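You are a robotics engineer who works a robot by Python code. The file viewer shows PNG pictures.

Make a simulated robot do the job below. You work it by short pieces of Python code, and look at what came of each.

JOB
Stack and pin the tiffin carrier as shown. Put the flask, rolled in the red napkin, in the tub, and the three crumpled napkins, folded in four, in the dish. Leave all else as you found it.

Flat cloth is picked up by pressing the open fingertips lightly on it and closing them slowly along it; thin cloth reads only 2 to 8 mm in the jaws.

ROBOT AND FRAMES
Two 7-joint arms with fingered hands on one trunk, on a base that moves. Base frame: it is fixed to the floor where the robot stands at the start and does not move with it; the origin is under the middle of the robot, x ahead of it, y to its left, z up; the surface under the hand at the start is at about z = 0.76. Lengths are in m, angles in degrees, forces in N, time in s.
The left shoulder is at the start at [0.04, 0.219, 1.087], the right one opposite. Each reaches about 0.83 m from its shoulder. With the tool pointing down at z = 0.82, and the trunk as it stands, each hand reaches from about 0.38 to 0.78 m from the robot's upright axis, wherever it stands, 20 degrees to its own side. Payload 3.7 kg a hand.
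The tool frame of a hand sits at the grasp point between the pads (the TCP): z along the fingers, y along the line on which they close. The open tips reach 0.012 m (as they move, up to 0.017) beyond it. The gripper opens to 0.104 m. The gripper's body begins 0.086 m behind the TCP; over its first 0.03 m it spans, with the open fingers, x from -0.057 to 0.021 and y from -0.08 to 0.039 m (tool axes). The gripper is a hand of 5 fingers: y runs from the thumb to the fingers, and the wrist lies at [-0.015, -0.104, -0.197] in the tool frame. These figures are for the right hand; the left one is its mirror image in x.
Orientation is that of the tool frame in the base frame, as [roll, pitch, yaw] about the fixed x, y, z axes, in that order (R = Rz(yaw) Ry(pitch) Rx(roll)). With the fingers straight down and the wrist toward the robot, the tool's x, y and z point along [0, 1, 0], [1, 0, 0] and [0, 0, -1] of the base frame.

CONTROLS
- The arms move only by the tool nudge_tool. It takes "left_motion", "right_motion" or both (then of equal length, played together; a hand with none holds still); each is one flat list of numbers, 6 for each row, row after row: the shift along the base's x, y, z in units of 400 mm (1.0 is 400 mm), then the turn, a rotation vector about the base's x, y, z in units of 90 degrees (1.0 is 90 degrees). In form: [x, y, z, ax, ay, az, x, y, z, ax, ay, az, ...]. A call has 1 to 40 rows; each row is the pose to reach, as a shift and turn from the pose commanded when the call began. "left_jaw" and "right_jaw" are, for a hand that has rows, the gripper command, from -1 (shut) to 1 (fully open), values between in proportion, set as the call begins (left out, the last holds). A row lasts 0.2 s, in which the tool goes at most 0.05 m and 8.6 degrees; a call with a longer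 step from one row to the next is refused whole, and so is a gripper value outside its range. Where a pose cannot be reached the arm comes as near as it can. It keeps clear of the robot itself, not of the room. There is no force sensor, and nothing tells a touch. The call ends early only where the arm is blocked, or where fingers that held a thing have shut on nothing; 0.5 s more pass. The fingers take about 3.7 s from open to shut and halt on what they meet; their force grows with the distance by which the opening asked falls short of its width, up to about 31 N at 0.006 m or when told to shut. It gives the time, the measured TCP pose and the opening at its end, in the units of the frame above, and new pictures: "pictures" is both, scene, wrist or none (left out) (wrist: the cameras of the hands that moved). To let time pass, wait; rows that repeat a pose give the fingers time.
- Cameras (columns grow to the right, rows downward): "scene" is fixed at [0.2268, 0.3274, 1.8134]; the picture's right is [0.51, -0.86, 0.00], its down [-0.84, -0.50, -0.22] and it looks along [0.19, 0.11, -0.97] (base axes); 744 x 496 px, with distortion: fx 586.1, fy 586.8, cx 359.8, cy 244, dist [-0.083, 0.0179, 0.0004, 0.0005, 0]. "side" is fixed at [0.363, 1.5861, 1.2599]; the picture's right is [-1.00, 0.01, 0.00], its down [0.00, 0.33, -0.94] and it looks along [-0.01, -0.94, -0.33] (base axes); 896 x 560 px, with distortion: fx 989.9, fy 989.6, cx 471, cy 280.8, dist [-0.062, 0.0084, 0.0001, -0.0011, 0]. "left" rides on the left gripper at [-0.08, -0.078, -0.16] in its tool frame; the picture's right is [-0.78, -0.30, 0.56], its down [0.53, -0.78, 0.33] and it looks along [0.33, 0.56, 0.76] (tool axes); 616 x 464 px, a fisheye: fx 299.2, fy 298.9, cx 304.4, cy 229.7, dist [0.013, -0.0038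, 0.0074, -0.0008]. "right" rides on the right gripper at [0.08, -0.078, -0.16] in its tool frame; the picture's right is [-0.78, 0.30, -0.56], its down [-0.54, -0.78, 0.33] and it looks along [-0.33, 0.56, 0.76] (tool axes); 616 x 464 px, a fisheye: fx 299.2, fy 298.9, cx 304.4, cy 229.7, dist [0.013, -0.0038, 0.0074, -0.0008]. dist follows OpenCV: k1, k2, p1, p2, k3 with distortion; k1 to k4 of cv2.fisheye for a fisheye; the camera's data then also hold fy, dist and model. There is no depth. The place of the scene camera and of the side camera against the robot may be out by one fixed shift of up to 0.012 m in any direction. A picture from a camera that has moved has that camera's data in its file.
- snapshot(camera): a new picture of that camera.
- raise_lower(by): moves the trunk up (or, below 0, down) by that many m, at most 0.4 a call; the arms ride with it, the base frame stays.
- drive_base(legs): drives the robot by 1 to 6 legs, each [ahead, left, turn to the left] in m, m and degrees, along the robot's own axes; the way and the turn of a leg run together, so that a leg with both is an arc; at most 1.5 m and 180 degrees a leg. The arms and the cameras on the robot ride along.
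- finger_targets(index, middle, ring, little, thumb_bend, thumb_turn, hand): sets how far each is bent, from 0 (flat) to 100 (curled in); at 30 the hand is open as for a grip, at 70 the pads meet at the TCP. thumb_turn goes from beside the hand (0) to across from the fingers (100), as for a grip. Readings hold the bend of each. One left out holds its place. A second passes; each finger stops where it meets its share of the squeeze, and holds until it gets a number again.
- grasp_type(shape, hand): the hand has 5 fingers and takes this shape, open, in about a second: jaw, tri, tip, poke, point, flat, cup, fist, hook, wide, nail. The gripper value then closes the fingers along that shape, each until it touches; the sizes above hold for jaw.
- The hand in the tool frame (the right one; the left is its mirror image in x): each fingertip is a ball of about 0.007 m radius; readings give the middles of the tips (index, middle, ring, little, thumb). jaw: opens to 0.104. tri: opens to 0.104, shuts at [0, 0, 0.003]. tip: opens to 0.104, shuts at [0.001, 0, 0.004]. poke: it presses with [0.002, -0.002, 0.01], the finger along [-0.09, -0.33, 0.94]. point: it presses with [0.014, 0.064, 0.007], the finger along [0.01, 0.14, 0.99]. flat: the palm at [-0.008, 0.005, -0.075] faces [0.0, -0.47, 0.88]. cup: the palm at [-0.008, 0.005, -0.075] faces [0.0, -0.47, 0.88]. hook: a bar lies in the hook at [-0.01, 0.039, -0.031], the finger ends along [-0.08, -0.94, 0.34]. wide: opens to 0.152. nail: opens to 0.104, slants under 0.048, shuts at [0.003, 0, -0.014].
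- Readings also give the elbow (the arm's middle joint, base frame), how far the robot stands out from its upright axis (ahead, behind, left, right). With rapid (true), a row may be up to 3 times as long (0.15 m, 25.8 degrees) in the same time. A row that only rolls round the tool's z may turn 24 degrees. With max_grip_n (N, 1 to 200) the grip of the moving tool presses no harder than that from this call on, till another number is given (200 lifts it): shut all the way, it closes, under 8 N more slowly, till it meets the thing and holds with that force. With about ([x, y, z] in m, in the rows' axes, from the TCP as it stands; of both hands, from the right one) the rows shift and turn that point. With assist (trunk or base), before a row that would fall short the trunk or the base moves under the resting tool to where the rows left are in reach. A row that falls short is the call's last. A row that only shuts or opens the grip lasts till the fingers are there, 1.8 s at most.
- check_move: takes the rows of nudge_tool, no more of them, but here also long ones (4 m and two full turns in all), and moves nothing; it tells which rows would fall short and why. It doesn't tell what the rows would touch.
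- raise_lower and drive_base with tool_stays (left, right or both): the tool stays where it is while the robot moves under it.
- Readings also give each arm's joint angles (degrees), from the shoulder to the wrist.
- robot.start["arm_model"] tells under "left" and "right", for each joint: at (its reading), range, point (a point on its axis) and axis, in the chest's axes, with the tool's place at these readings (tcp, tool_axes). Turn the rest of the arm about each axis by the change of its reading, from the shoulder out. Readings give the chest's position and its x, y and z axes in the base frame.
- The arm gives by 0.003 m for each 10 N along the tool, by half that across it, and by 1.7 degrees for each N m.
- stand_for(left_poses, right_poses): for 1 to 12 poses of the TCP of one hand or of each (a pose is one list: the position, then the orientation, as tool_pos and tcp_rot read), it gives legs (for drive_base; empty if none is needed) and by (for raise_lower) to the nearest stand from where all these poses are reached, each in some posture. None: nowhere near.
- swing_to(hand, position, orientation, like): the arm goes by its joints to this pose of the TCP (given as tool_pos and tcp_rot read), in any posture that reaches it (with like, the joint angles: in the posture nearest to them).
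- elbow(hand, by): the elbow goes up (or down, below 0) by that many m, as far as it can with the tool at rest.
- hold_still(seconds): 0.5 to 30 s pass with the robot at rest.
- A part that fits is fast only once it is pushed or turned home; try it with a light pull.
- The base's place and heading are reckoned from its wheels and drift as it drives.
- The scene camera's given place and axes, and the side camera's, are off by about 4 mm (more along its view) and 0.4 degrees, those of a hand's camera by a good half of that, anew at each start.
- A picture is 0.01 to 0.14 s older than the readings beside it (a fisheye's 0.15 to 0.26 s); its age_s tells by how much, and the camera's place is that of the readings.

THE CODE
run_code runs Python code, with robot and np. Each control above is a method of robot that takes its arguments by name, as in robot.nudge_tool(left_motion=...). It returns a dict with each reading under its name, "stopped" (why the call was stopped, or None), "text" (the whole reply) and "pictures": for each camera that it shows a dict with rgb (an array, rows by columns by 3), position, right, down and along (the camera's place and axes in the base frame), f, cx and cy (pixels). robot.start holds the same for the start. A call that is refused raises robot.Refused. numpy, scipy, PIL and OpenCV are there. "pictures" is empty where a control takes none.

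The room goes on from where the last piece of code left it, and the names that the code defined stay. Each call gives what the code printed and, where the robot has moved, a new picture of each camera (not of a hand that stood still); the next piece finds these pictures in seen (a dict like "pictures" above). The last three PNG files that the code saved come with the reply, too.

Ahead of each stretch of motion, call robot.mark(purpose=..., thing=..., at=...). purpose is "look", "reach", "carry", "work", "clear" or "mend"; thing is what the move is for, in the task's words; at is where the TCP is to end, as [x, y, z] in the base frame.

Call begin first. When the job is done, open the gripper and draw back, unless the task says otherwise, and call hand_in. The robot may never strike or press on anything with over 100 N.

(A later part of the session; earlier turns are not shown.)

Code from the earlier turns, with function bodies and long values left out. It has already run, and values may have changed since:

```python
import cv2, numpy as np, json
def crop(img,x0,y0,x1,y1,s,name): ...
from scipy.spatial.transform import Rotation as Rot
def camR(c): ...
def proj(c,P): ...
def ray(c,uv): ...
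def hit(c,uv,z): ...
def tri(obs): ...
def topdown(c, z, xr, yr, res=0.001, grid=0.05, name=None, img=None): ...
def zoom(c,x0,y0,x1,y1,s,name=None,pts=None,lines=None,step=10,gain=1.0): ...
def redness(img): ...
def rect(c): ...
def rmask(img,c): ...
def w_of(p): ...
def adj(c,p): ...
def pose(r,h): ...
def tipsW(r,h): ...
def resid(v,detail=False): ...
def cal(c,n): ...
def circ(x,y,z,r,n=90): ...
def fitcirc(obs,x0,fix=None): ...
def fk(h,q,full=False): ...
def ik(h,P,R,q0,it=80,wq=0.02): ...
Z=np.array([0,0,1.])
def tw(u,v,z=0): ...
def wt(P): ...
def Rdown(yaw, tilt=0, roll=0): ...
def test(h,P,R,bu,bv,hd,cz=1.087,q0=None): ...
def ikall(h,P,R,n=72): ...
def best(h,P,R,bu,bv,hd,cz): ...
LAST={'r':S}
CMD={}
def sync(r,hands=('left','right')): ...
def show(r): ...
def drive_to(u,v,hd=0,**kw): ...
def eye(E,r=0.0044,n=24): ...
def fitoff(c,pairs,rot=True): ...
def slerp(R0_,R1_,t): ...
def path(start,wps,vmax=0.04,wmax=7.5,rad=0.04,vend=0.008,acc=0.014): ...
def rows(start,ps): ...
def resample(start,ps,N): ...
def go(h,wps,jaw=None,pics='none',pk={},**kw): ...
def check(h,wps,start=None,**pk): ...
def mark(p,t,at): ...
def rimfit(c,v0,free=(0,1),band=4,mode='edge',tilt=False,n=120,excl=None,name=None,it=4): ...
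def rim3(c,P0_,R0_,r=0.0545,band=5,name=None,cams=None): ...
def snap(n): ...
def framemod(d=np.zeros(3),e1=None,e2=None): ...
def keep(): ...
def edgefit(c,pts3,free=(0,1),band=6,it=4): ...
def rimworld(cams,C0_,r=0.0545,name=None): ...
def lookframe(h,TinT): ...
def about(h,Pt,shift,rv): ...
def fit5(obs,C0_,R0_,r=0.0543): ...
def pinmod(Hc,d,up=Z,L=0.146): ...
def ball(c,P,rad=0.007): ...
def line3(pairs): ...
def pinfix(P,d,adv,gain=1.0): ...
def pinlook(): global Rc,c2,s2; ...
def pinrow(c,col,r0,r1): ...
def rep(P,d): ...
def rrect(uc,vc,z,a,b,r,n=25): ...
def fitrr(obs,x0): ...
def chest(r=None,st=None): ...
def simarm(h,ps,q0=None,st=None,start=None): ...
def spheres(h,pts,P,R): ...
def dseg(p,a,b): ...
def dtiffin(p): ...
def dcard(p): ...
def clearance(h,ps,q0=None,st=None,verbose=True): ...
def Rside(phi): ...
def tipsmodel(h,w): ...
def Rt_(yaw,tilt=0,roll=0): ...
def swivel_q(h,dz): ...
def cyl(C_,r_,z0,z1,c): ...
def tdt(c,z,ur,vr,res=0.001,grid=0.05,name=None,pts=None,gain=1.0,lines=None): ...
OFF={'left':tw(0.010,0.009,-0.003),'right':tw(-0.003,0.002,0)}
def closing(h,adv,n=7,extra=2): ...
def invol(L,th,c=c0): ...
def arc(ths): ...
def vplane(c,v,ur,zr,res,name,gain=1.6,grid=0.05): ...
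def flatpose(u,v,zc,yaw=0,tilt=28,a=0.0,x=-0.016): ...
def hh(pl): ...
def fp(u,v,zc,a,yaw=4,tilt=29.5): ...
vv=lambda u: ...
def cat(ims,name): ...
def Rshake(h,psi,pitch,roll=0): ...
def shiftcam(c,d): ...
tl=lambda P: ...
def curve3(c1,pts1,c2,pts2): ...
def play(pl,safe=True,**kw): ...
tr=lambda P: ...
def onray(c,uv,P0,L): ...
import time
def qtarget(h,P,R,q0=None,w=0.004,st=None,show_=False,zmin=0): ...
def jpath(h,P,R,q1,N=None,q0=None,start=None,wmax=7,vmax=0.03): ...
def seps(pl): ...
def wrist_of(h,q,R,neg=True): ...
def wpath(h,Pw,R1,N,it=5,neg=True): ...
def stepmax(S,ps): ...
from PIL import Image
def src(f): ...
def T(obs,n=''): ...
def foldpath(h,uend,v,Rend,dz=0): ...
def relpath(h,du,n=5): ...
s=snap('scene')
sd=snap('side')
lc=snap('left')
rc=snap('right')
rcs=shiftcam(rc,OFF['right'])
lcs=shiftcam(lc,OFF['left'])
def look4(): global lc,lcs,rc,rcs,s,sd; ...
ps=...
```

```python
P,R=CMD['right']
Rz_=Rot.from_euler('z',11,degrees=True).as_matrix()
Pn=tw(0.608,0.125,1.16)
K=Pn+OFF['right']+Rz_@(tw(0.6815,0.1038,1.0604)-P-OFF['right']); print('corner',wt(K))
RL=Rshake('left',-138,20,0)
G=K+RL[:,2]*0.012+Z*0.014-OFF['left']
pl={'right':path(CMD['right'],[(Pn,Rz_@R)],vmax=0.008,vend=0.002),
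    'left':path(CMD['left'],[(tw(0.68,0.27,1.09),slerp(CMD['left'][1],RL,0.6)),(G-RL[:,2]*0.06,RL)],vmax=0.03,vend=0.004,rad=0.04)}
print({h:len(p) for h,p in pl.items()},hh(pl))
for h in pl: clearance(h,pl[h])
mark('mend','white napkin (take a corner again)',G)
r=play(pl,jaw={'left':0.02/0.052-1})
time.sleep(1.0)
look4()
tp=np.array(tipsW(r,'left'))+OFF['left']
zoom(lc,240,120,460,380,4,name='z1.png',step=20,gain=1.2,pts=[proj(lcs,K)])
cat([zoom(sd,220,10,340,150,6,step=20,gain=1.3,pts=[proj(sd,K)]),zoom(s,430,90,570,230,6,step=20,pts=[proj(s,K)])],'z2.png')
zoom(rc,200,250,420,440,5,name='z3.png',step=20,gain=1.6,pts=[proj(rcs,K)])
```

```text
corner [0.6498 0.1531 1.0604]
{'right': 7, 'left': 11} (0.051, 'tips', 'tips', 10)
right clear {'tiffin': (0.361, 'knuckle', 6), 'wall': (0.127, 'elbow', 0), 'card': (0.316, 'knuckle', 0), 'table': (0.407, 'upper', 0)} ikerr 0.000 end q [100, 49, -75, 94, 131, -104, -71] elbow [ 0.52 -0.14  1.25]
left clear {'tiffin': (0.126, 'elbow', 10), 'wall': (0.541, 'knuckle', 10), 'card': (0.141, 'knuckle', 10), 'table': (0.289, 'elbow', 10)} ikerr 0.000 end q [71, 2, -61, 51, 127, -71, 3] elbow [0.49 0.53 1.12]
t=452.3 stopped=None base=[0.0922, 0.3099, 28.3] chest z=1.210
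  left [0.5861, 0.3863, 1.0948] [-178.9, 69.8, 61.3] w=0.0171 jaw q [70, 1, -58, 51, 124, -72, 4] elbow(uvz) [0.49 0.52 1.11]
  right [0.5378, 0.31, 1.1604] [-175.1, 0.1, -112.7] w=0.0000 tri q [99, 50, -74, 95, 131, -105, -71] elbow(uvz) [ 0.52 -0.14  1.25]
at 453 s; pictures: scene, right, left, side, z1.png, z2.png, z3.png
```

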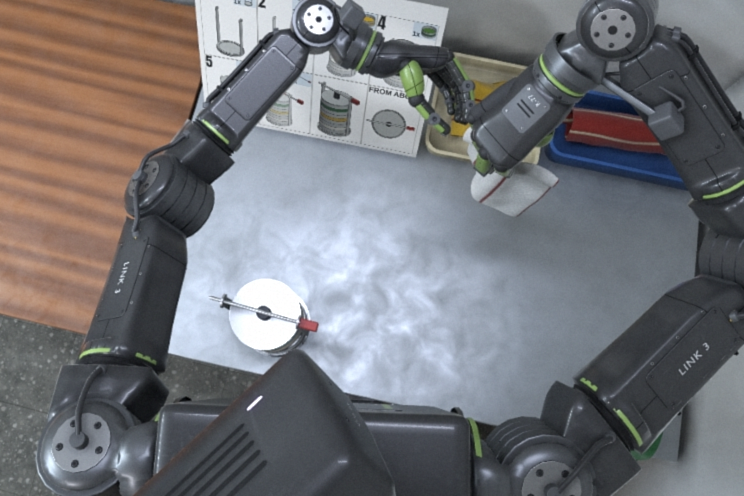

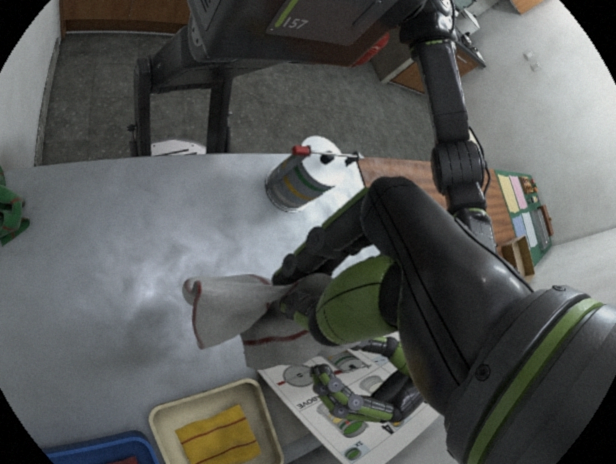

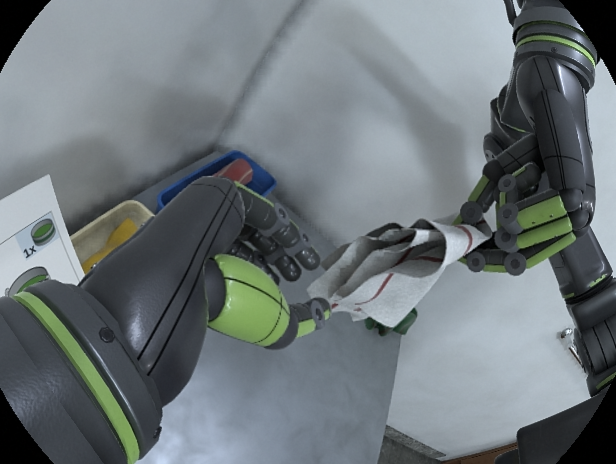

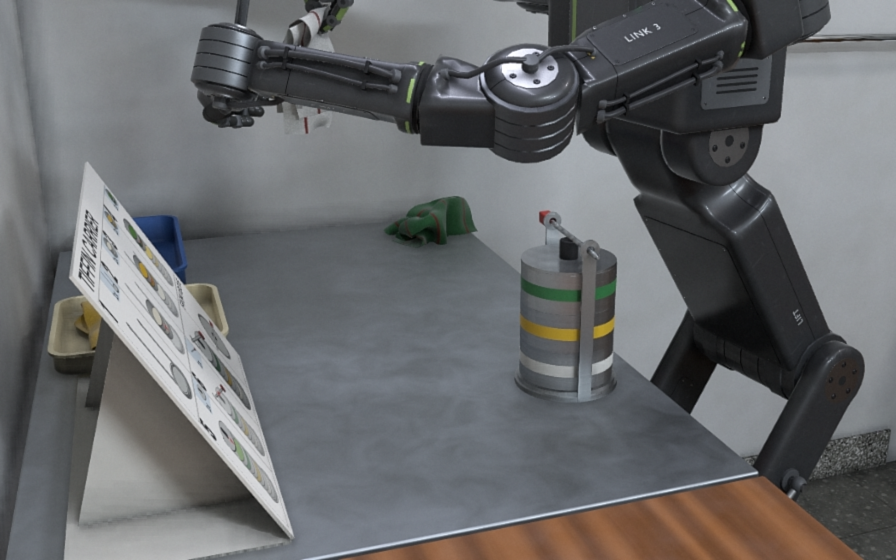

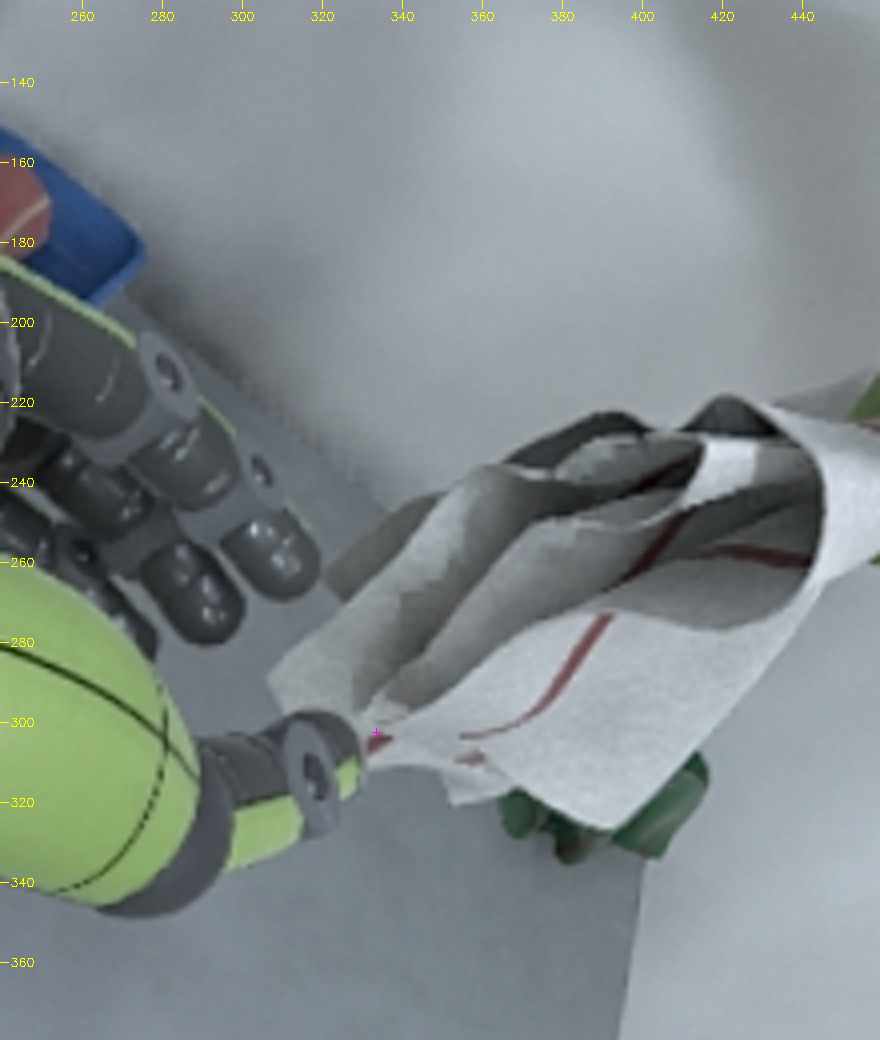

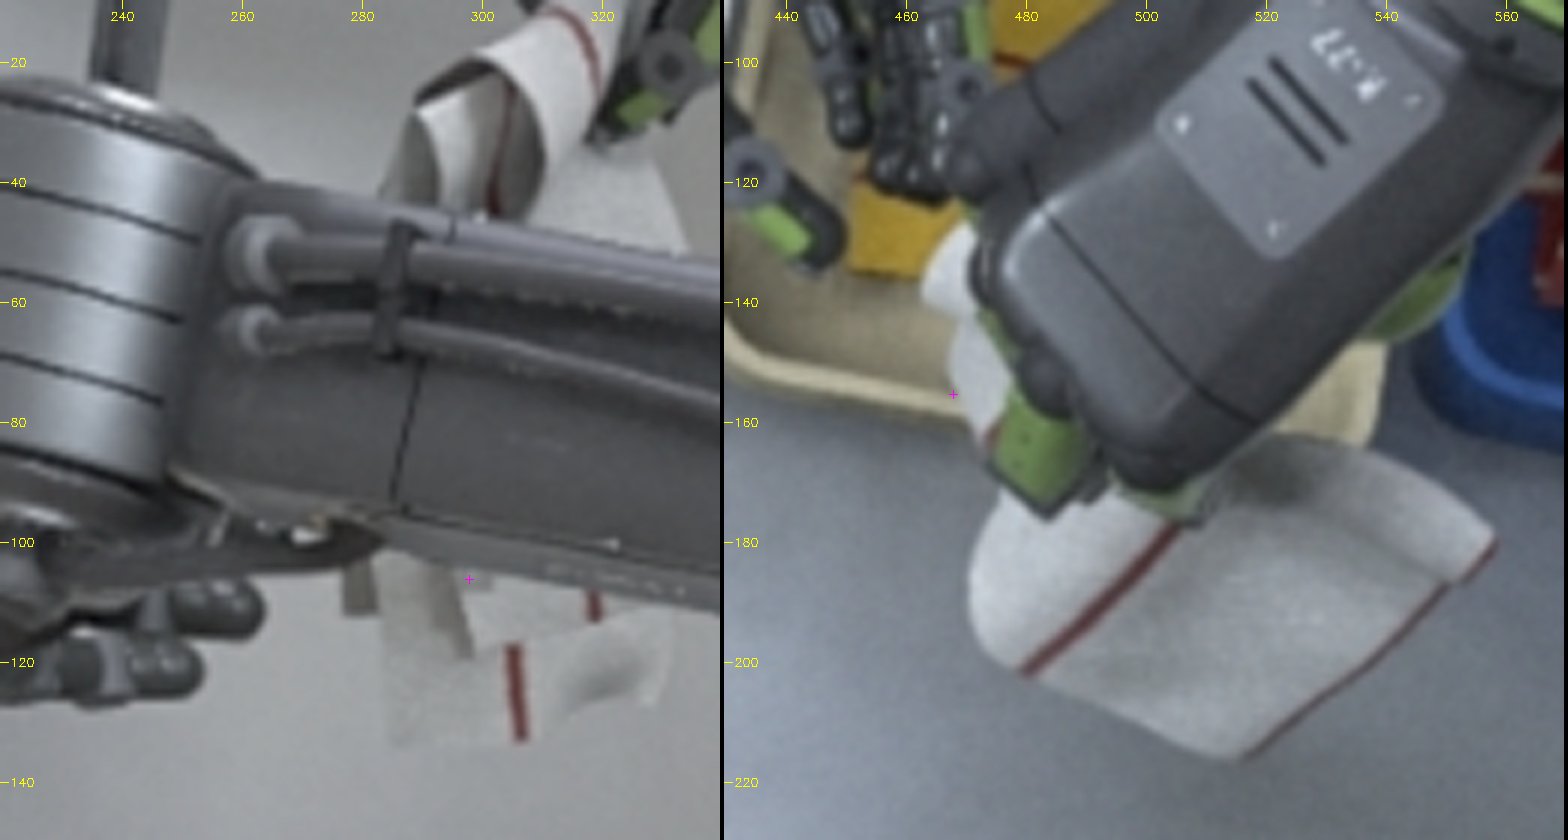

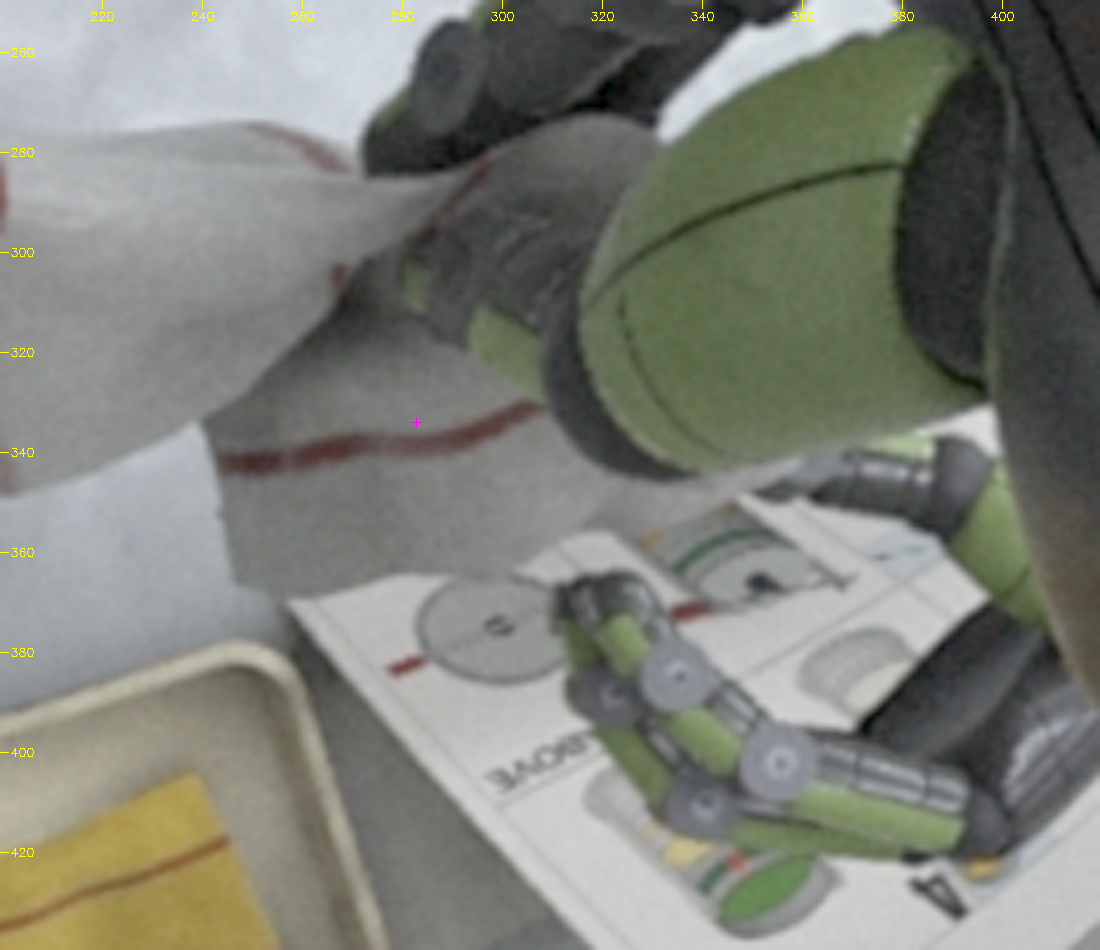

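```python
zoom(lc,295,235,405,330,10,name='z1.png',step=10,gain=0.9)
zoom(sd,270,95,335,140,15,name='z2.png',step=10,gain=0.9)
zoom(s,450,120,500,200,12,name='z3.png',step=10,gain=0.9)
```

```text
at 453 s; pictures: z1.png, z2.png, z3.png
```

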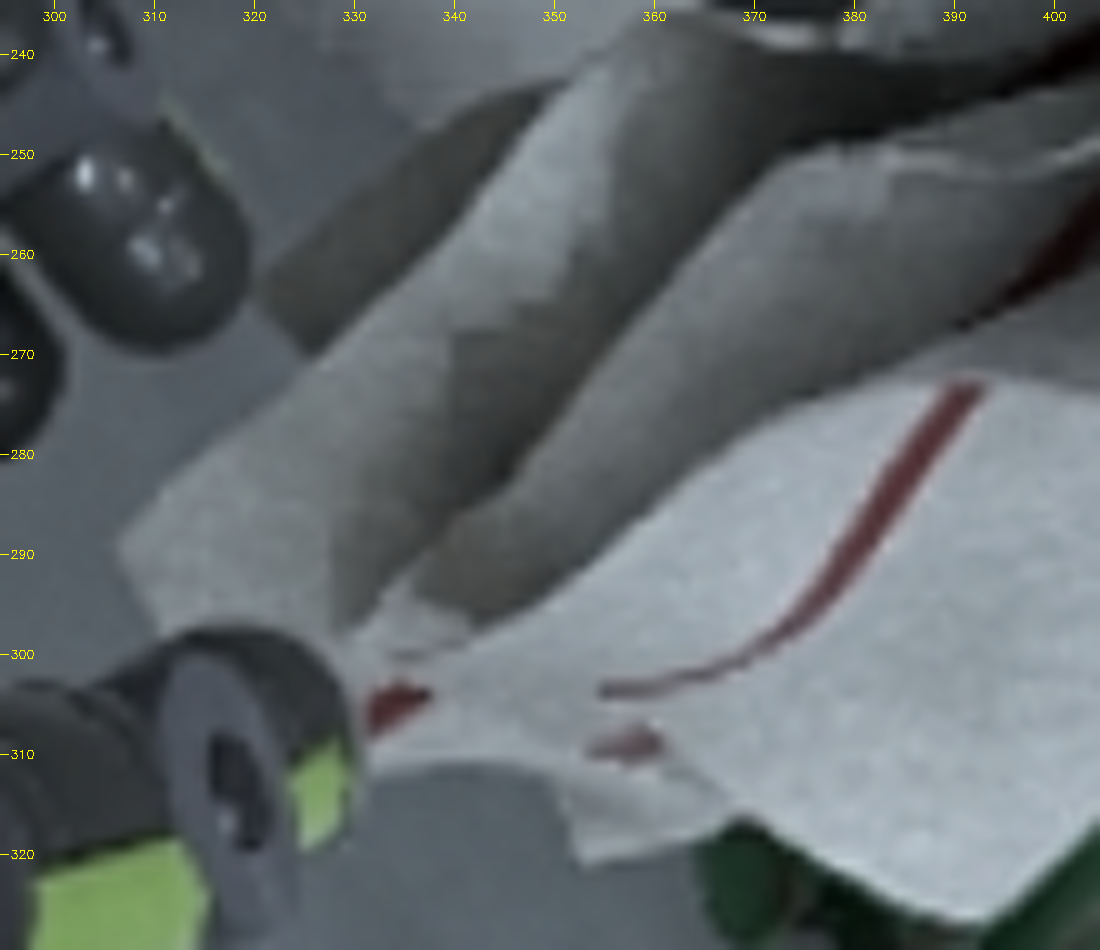

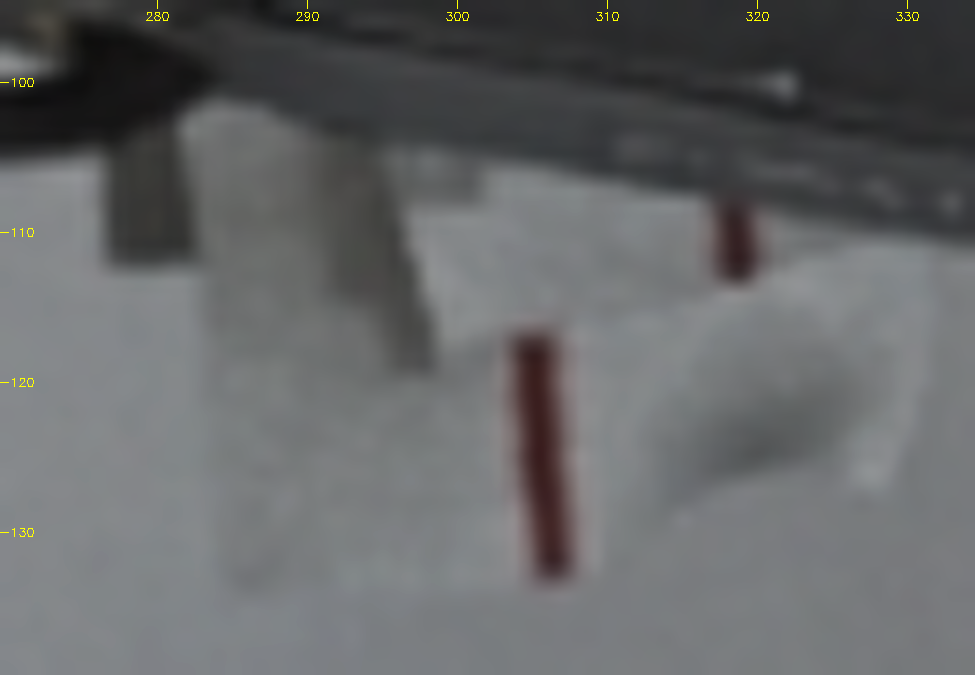

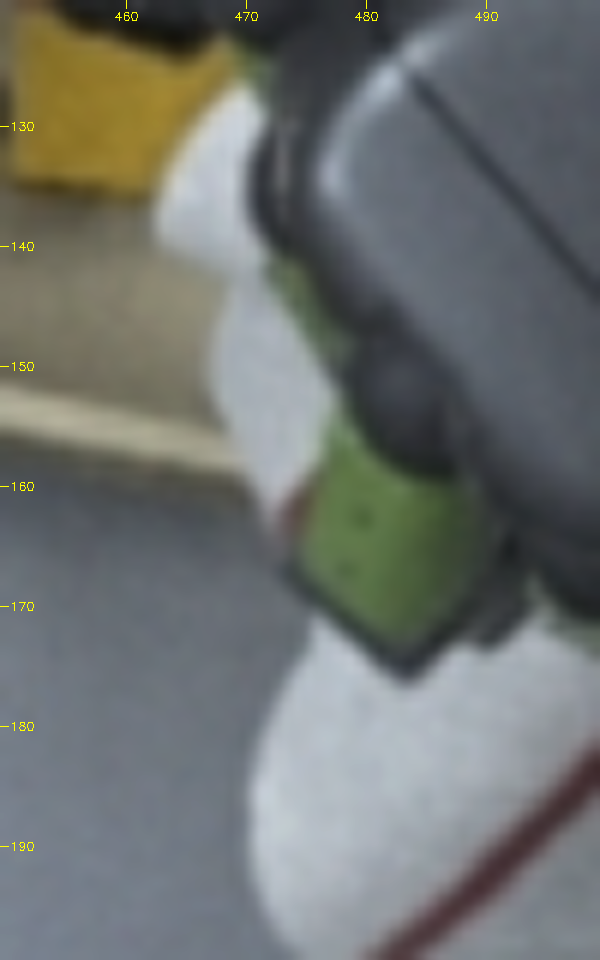

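```python
P,R=pose(LAST['r'],'left'); P=P+OFF['left']
def TT(obs,n):
    X=T(obs,n); print('    tool',(R.T@(X-P)).round(4)); return X
Ka=TT([(lcs,(333.5,300.5)),(sd,(296,108.3))],'outer corner')
Kb=TT([(lcs,(333.5,300.5)),(s,(467,152))],'outer corner (scene)')
Ks=TT([(lcs,(354.5,303.8)),(s,(472.5,165))],'outer stripe end')
Ki=TT([(lcs,(329,299)),(sd,(298.7,118.5))],'inner corner')
TT([(lcs,(353,310)),(sd,(318.5,113.5))],'inner stripe end')
TT([(lcs,(306,289.5)),(sd,(284.5,134))],'inner long corner')
print('predicted',(R.T@(K-P)).round(4))
# inner edge: assume it rises about vertically from its corner
for uv in ((338,290),(346,283),(355,270),(370,252)):
    rr=ray(lcs,uv); best_=min(((np.linalg.norm((lcs['position']+t*rr-Ki)[:2]),t) for t in np.linspace(0.1,0.4,600)))
    X=lcs['position']+best_[1]*rr; print('inner edge',wt(X).round(3),(R.T@(X-P)).round(4),round(best_[0],4))
for uv in ((345,297),(355,289),(370,277)):
    rr=ray(lcs,uv); best_=min(((np.linalg.norm((lcs['position']+t*rr-Ka)[:2]),t) for t in np.linspace(0.1,0.4,600)))
    X=lcs['position']+best_[1]*rr; print('outer edge',wt(X).round(3),(R.T@(X-P)).round(4),round(best_[0],4))
print(LAST['r']['left_fingertips'])
```

```text
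outer corner [0.6504 0.1483 1.0574] [[-1.1, -0.6], [0.8, -0.3]]
    tool [0.0148 0.0033 0.0566]
outer corner (scene) [0.6525 0.1553 1.0644] [[-0.0, -0.2], [-0.1, 0.1]]
    tool [ 0.0104 -0.0006  0.0482]
outer stripe end [0.6343 0.1452 1.0662] [[-0.1, -0.4], [-0.2, 0.1]]
    tool [ 0.0017 -0.0052  0.0667]
inner corner [0.6465 0.1329 1.0413] [[0.2, 0.1], [-0.2, 0.1]]
    tool [0.0253 0.0122 0.0744]
inner stripe end [0.6209 0.1296 1.0453] [[0.9, 0.3], [-0.6, 0.3]]
    tool [ 0.0143 -0.0024  0.0931]
inner long corner [0.6637 0.1196 1.0203] [[0.2, 0.1], [-0.1, 0.0]]
    tool [0.0462 0.0337 0.078 ]
predicted [ 0.0129 -0.0007  0.0529]
inner edge [0.648 0.132 1.056] [0.0119 0.0136 0.0689] 0.0016
inner edge [0.648 0.132 1.068] [0.001  0.0137 0.0644] 0.002
inner edge [0.652 0.131 1.083] [-0.013   0.0169  0.0575] 0.0056
inner edge [0.655 0.13  1.105] [-0.0329  0.0196  0.0486] 0.0088
outer edge [0.646 0.15  1.07 ] [ 0.0025 -0.0007  0.0541] 0.0043
outer edge [0.647 0.15  1.083] [-0.0094 -0.0006  0.0493] 0.0041
outer edge [0.647 0.15  1.1  ] [-0.0259 -0.0005  0.0432] 0.0039
[[-0.007, 0.0172, 0.0044], [0.0114, 0.0169, 0.0046], [0.0272, 0.0178, 0.0005], [0.0435, 0.0196, -0.0118], [0.0, -0.0171, 0.0032]]
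at 453 s; pictures: none, as the robot has not moved
```

```python
P,R=CMD['left']
G=P+R@np.array([0.001,-0.008,0.0565])
A=P+R@np.array([0.001,-0.008,0.025])
r=go('left',[(A,R),(G,R)],pk=dict(vmax=0.014,vend=0.004,rad=0.01),quiet=True)
time.sleep(0.4)
look4()
zoom(lc,260,210,400,340,7,name='z1.png',step=10,gain=1.1)
zoom(s,430,110,510,200,10,name='z2.png',step=10)
```

```text
at 455 s; pictures: scene, left, side, z1.png, z2.png
```

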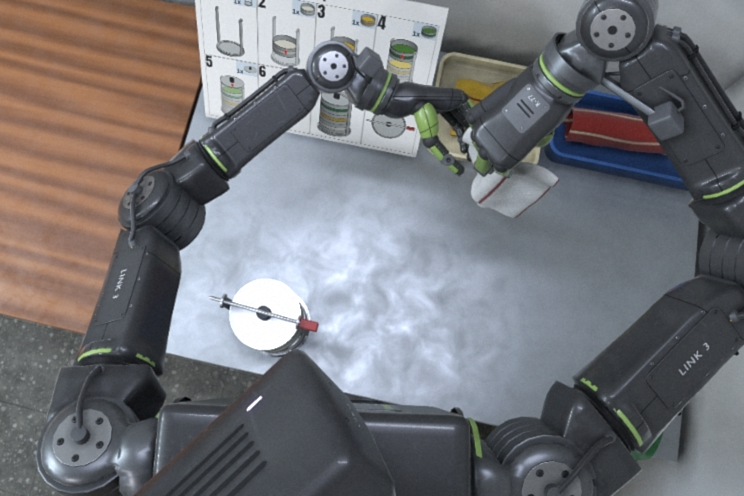

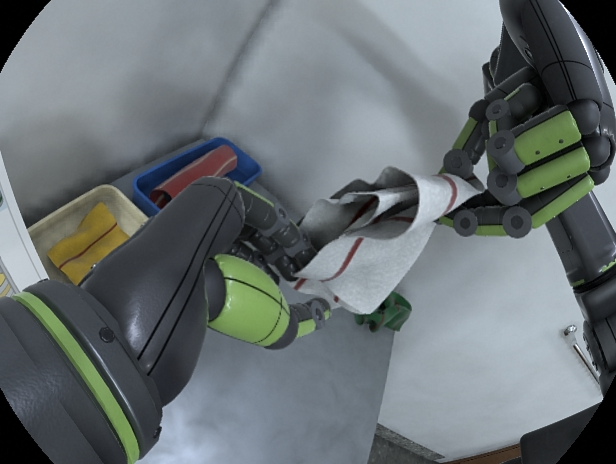

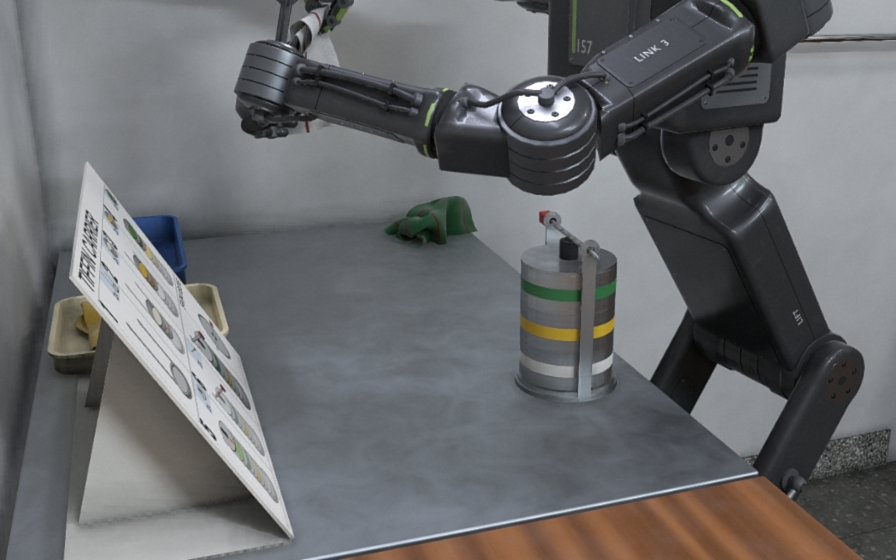

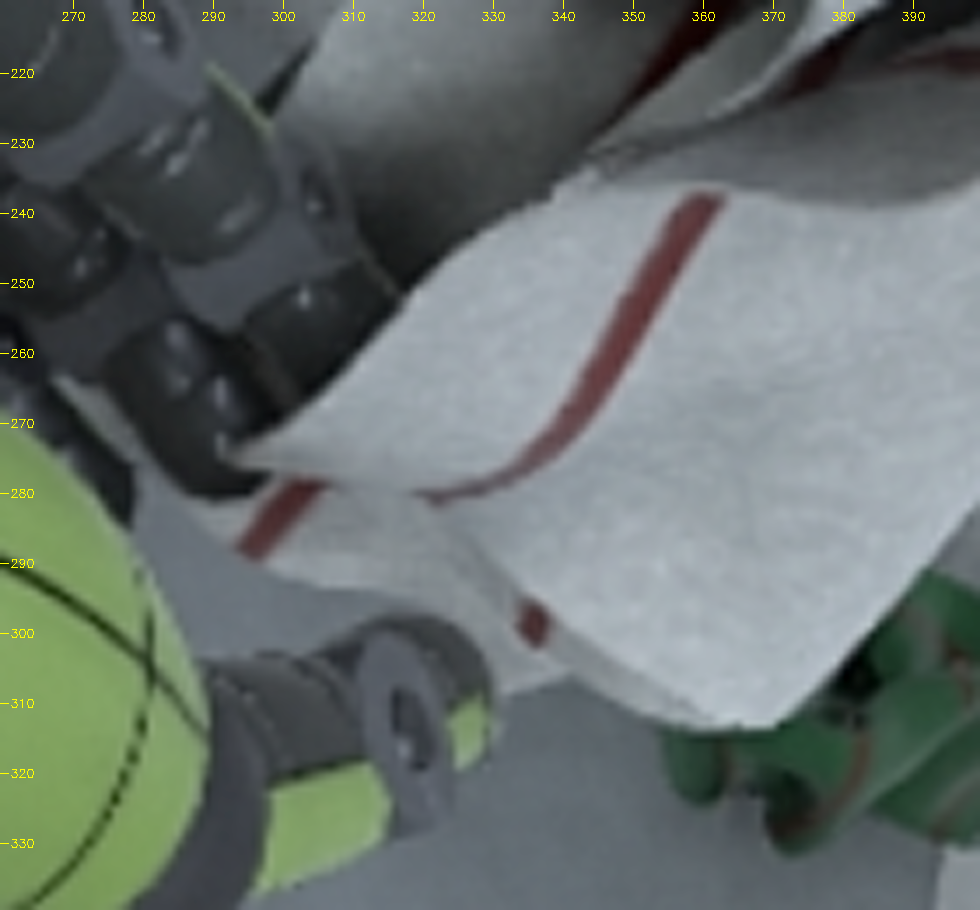

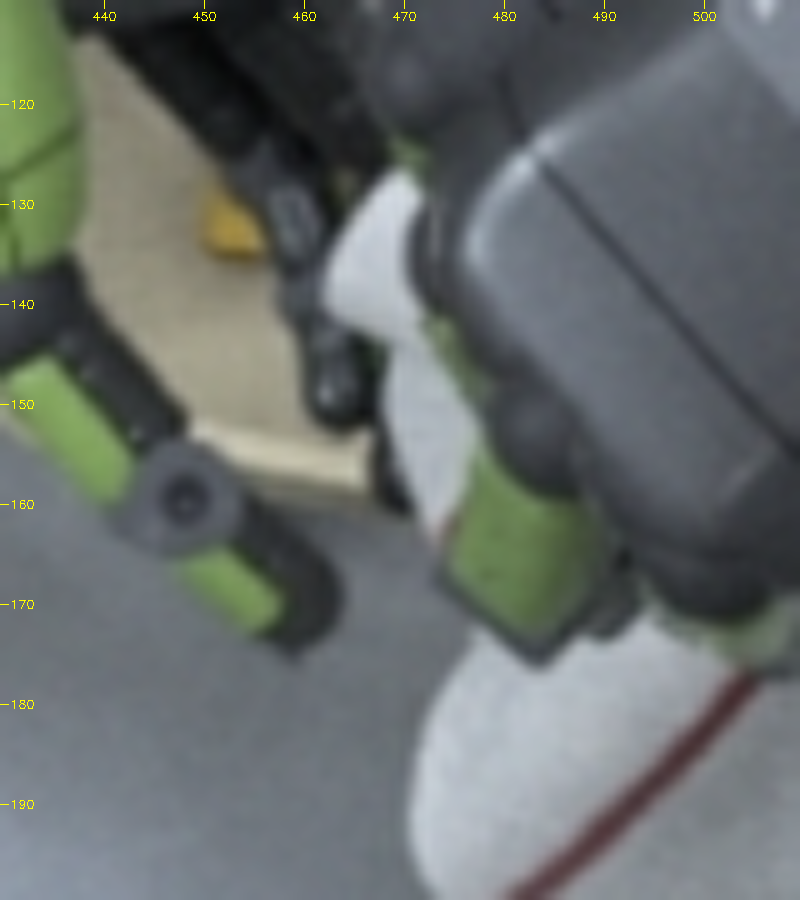

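```python
P,R=CMD['left']
G=P+R@np.array([-0.001,-0.002,0.005])
r=play({'left':[(G,R)]},quiet=True)
G2=G+R@np.array([0,0.005,0.001])
r=play({'left':[(G+(G2-G)*k/3,R) for k in (1,2,3,3)]},jaw={'left':-1},max_grip_n=20)
print(r['left_fingertips'])
time.sleep(0.4)
look4()
zoom(lc,260,210,400,340,7,name='z1.png',step=10,gain=1.1)
zoom(s,430,110,510,200,10,name='z2.png',step=10)
```

```text
t=456.8 stopped=None base=[0.0923, 0.3099, 28.3] chest z=1.210
  left [0.5533, 0.3384, 1.0727] [-178.9, 69.8, 61.6] w=0.0000 jaw q [65, 4, -62, 66, 120, -62, 10] elbow(uvz) [0.48 0.54 1.08]
  right [0.5383, 0.31, 1.16] [-175.1, 0.1, -112.7] w=0.0000 tri q [99, 50, -74, 95, 131, -105, -71] elbow(uvz) [ 0.52 -0.14  1.25]
[[-0.0061, 0.0048, 0.0049], [0.0112, 0.0016, 0.0038], [0.0277, 0.0012, 0.001], [0.0415, 0.0032, -0.0119], [0.0006, -0.0059, 0.0042]]
at 458 s; pictures: scene, left, side, z1.png, z2.png
```

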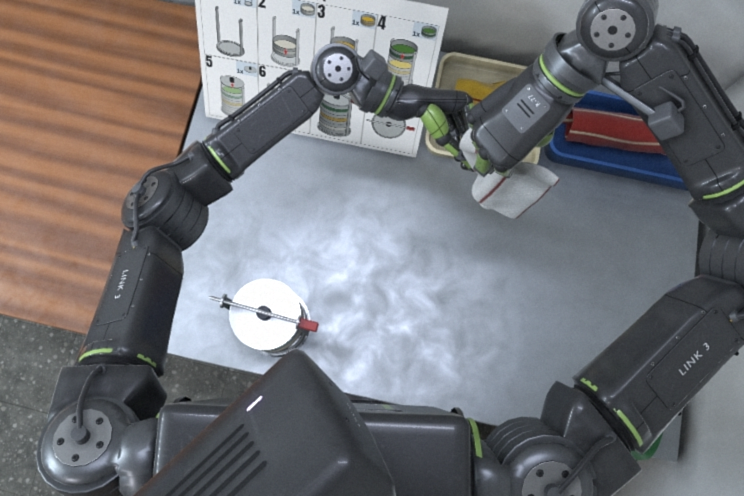

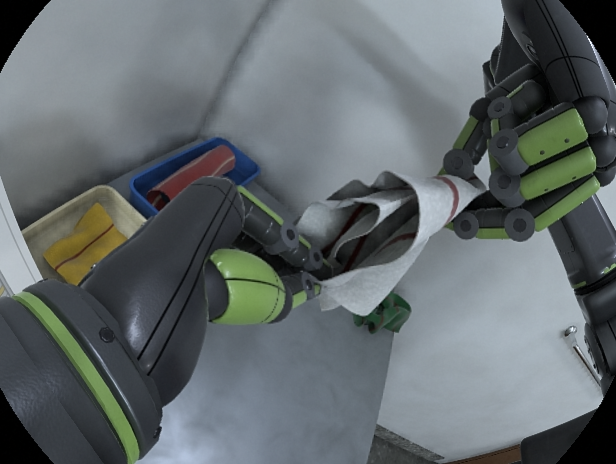

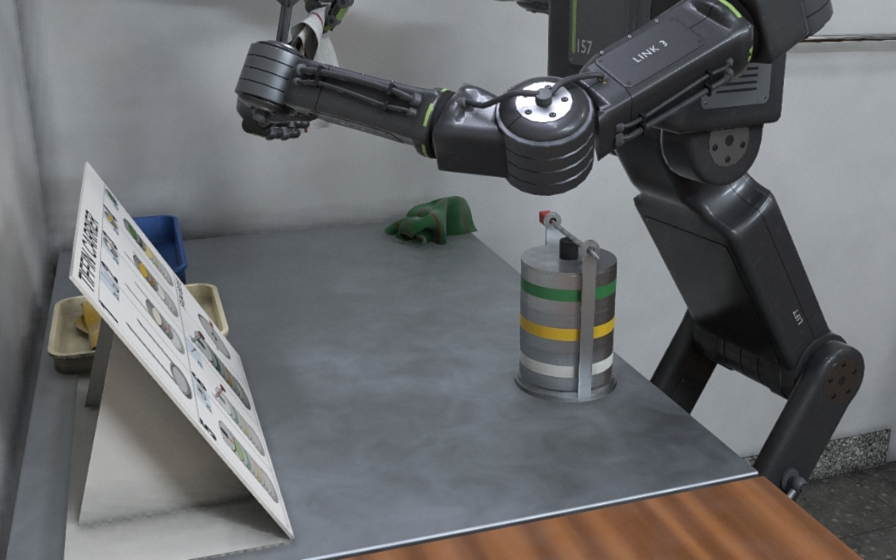

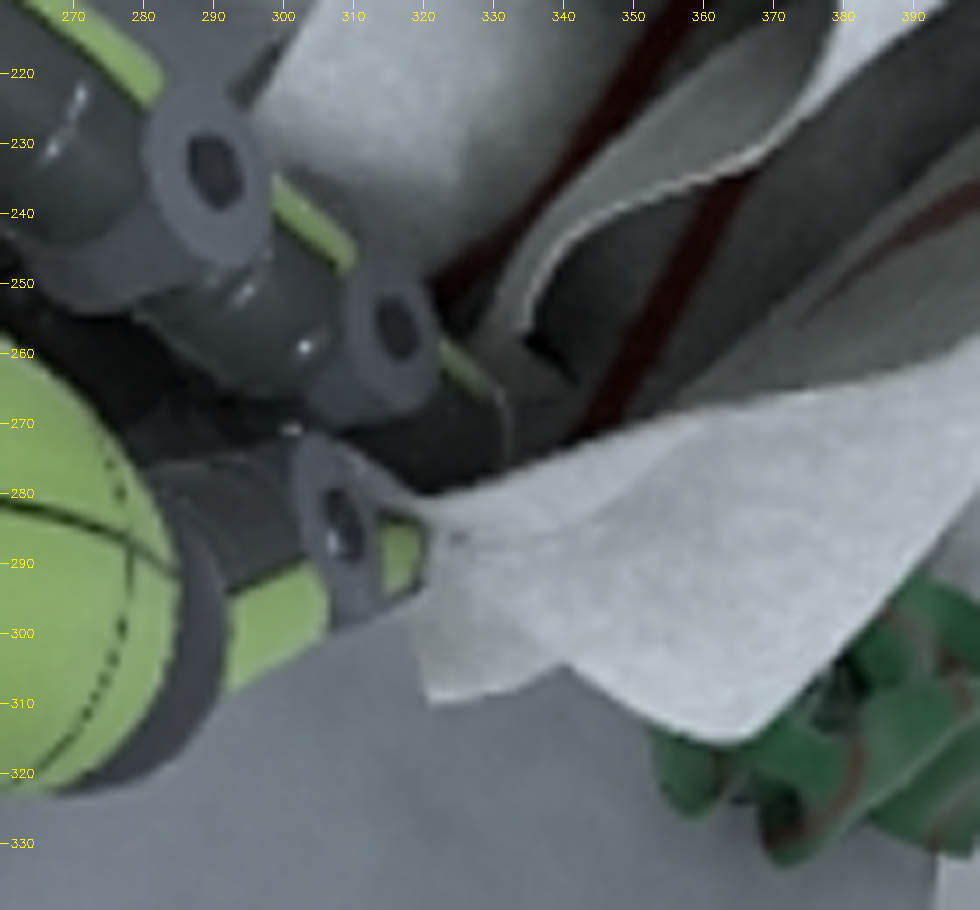

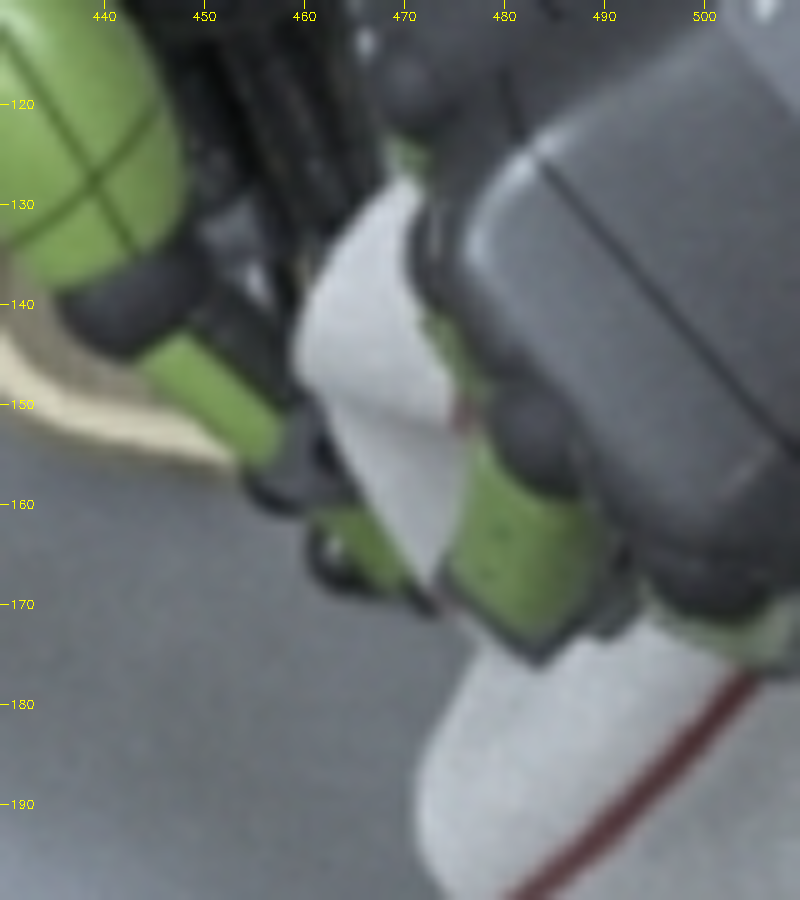

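```python
P0,R0=CMD['right']; RR=Rshake('right',76,32,0)
pR=[(P0,R0)]*3+path(CMD['right'],[(tw(0.615,0.05,1.175),slerp(R0,RR,0.22)),(tw(0.70,-0.005,1.075),RR)],vmax=0.025,vend=0.004,rad=0.04)
PL,RL0=CMD['left']; RLh=Rt_(-55,45)
pL=[(PL,RL0)]*5+path(CMD['left'],[(tw(0.68,0.185,1.14),slerp(RL0,RLh,0.35)),(tw(0.745,0.17,1.265),RLh)],vmax=0.018,vend=0.003,acc=0.005,rad=0.04)
N=max(len(pR),len(pL)); pR+= [pR[-1]]*(N-len(pR)); pL+=[pL[-1]]*(N-len(pL))
pl={'left':pL,'right':pR}; print(N,hh(pl))
for h in pl:
    res,sim=clearance(h,pl[h]); Q=np.array([x[0] for x in sim]); print(np.abs(np.diff(Q,axis=0)).max(0).round(0))
mark('mend','white napkin (let it fall open from one corner)',pL[-1][0])
r=play(pl,jaw={'right':0.034/0.052-1})
time.sleep(2.5)
look4()
zoom(s,400,0,640,200,5,name='z1.png',step=20)
zoom(sd,120,0,360,260,4,name='z2.png',step=20,gain=1.3)
Image.fromarray(rc['rgb']).resize((1232,928)).save('z3.png')
```

```text
25 (0.032, 'tips', 'tips', 2)
left clear {'tiffin': (0.092, 'elbow', 0), 'wall': (0.506, 'knuckle', 4), 'card': (0.174, 'knuckle', 0), 'table': (0.255, 'elbow', 4)} ikerr 0.000 end q [89, 12, -65, 86, 73, -33, 13] elbow [0.49 0.58 1.21]
[2. 1. 1. 2. 5. 3. 1.]
right clear {'tiffin': (0.361, 'knuckle', 2), 'wall': (0.016, 'elbow', 23), 'card': (0.31, 'knuckle', 13), 'table': (0.298, 'knuckle', 24)} ikerr 0.000 end q [60, 100, -72, 117, 113, -13, 43] elbow [ 0.3  -0.27  1.23]
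[ 9.  4.  7.  3. 15.  6. 21.]
t=463.9 stopped=None base=[0.0923, 0.3099, 28.3] chest z=1.209
  left [0.6545, 0.3961, 1.2642] [135.3, 0.1, 53.5] w=0.0000 jaw q [90, 12, -66, 85, 74, -33, 13] elbow(uvz) [0.49 0.58 1.22]
  right [0.6662, 0.2159, 1.0744] [179.8, -57.8, 94.9] w=0.0350 tri q [58, 100, -71, 117, 117, -14, 39] elbow(uvz) [ 0.29 -0.26  1.24]
at 467 s; pictures: scene, right, left, side, z1.png, z2.png, z3.png
```

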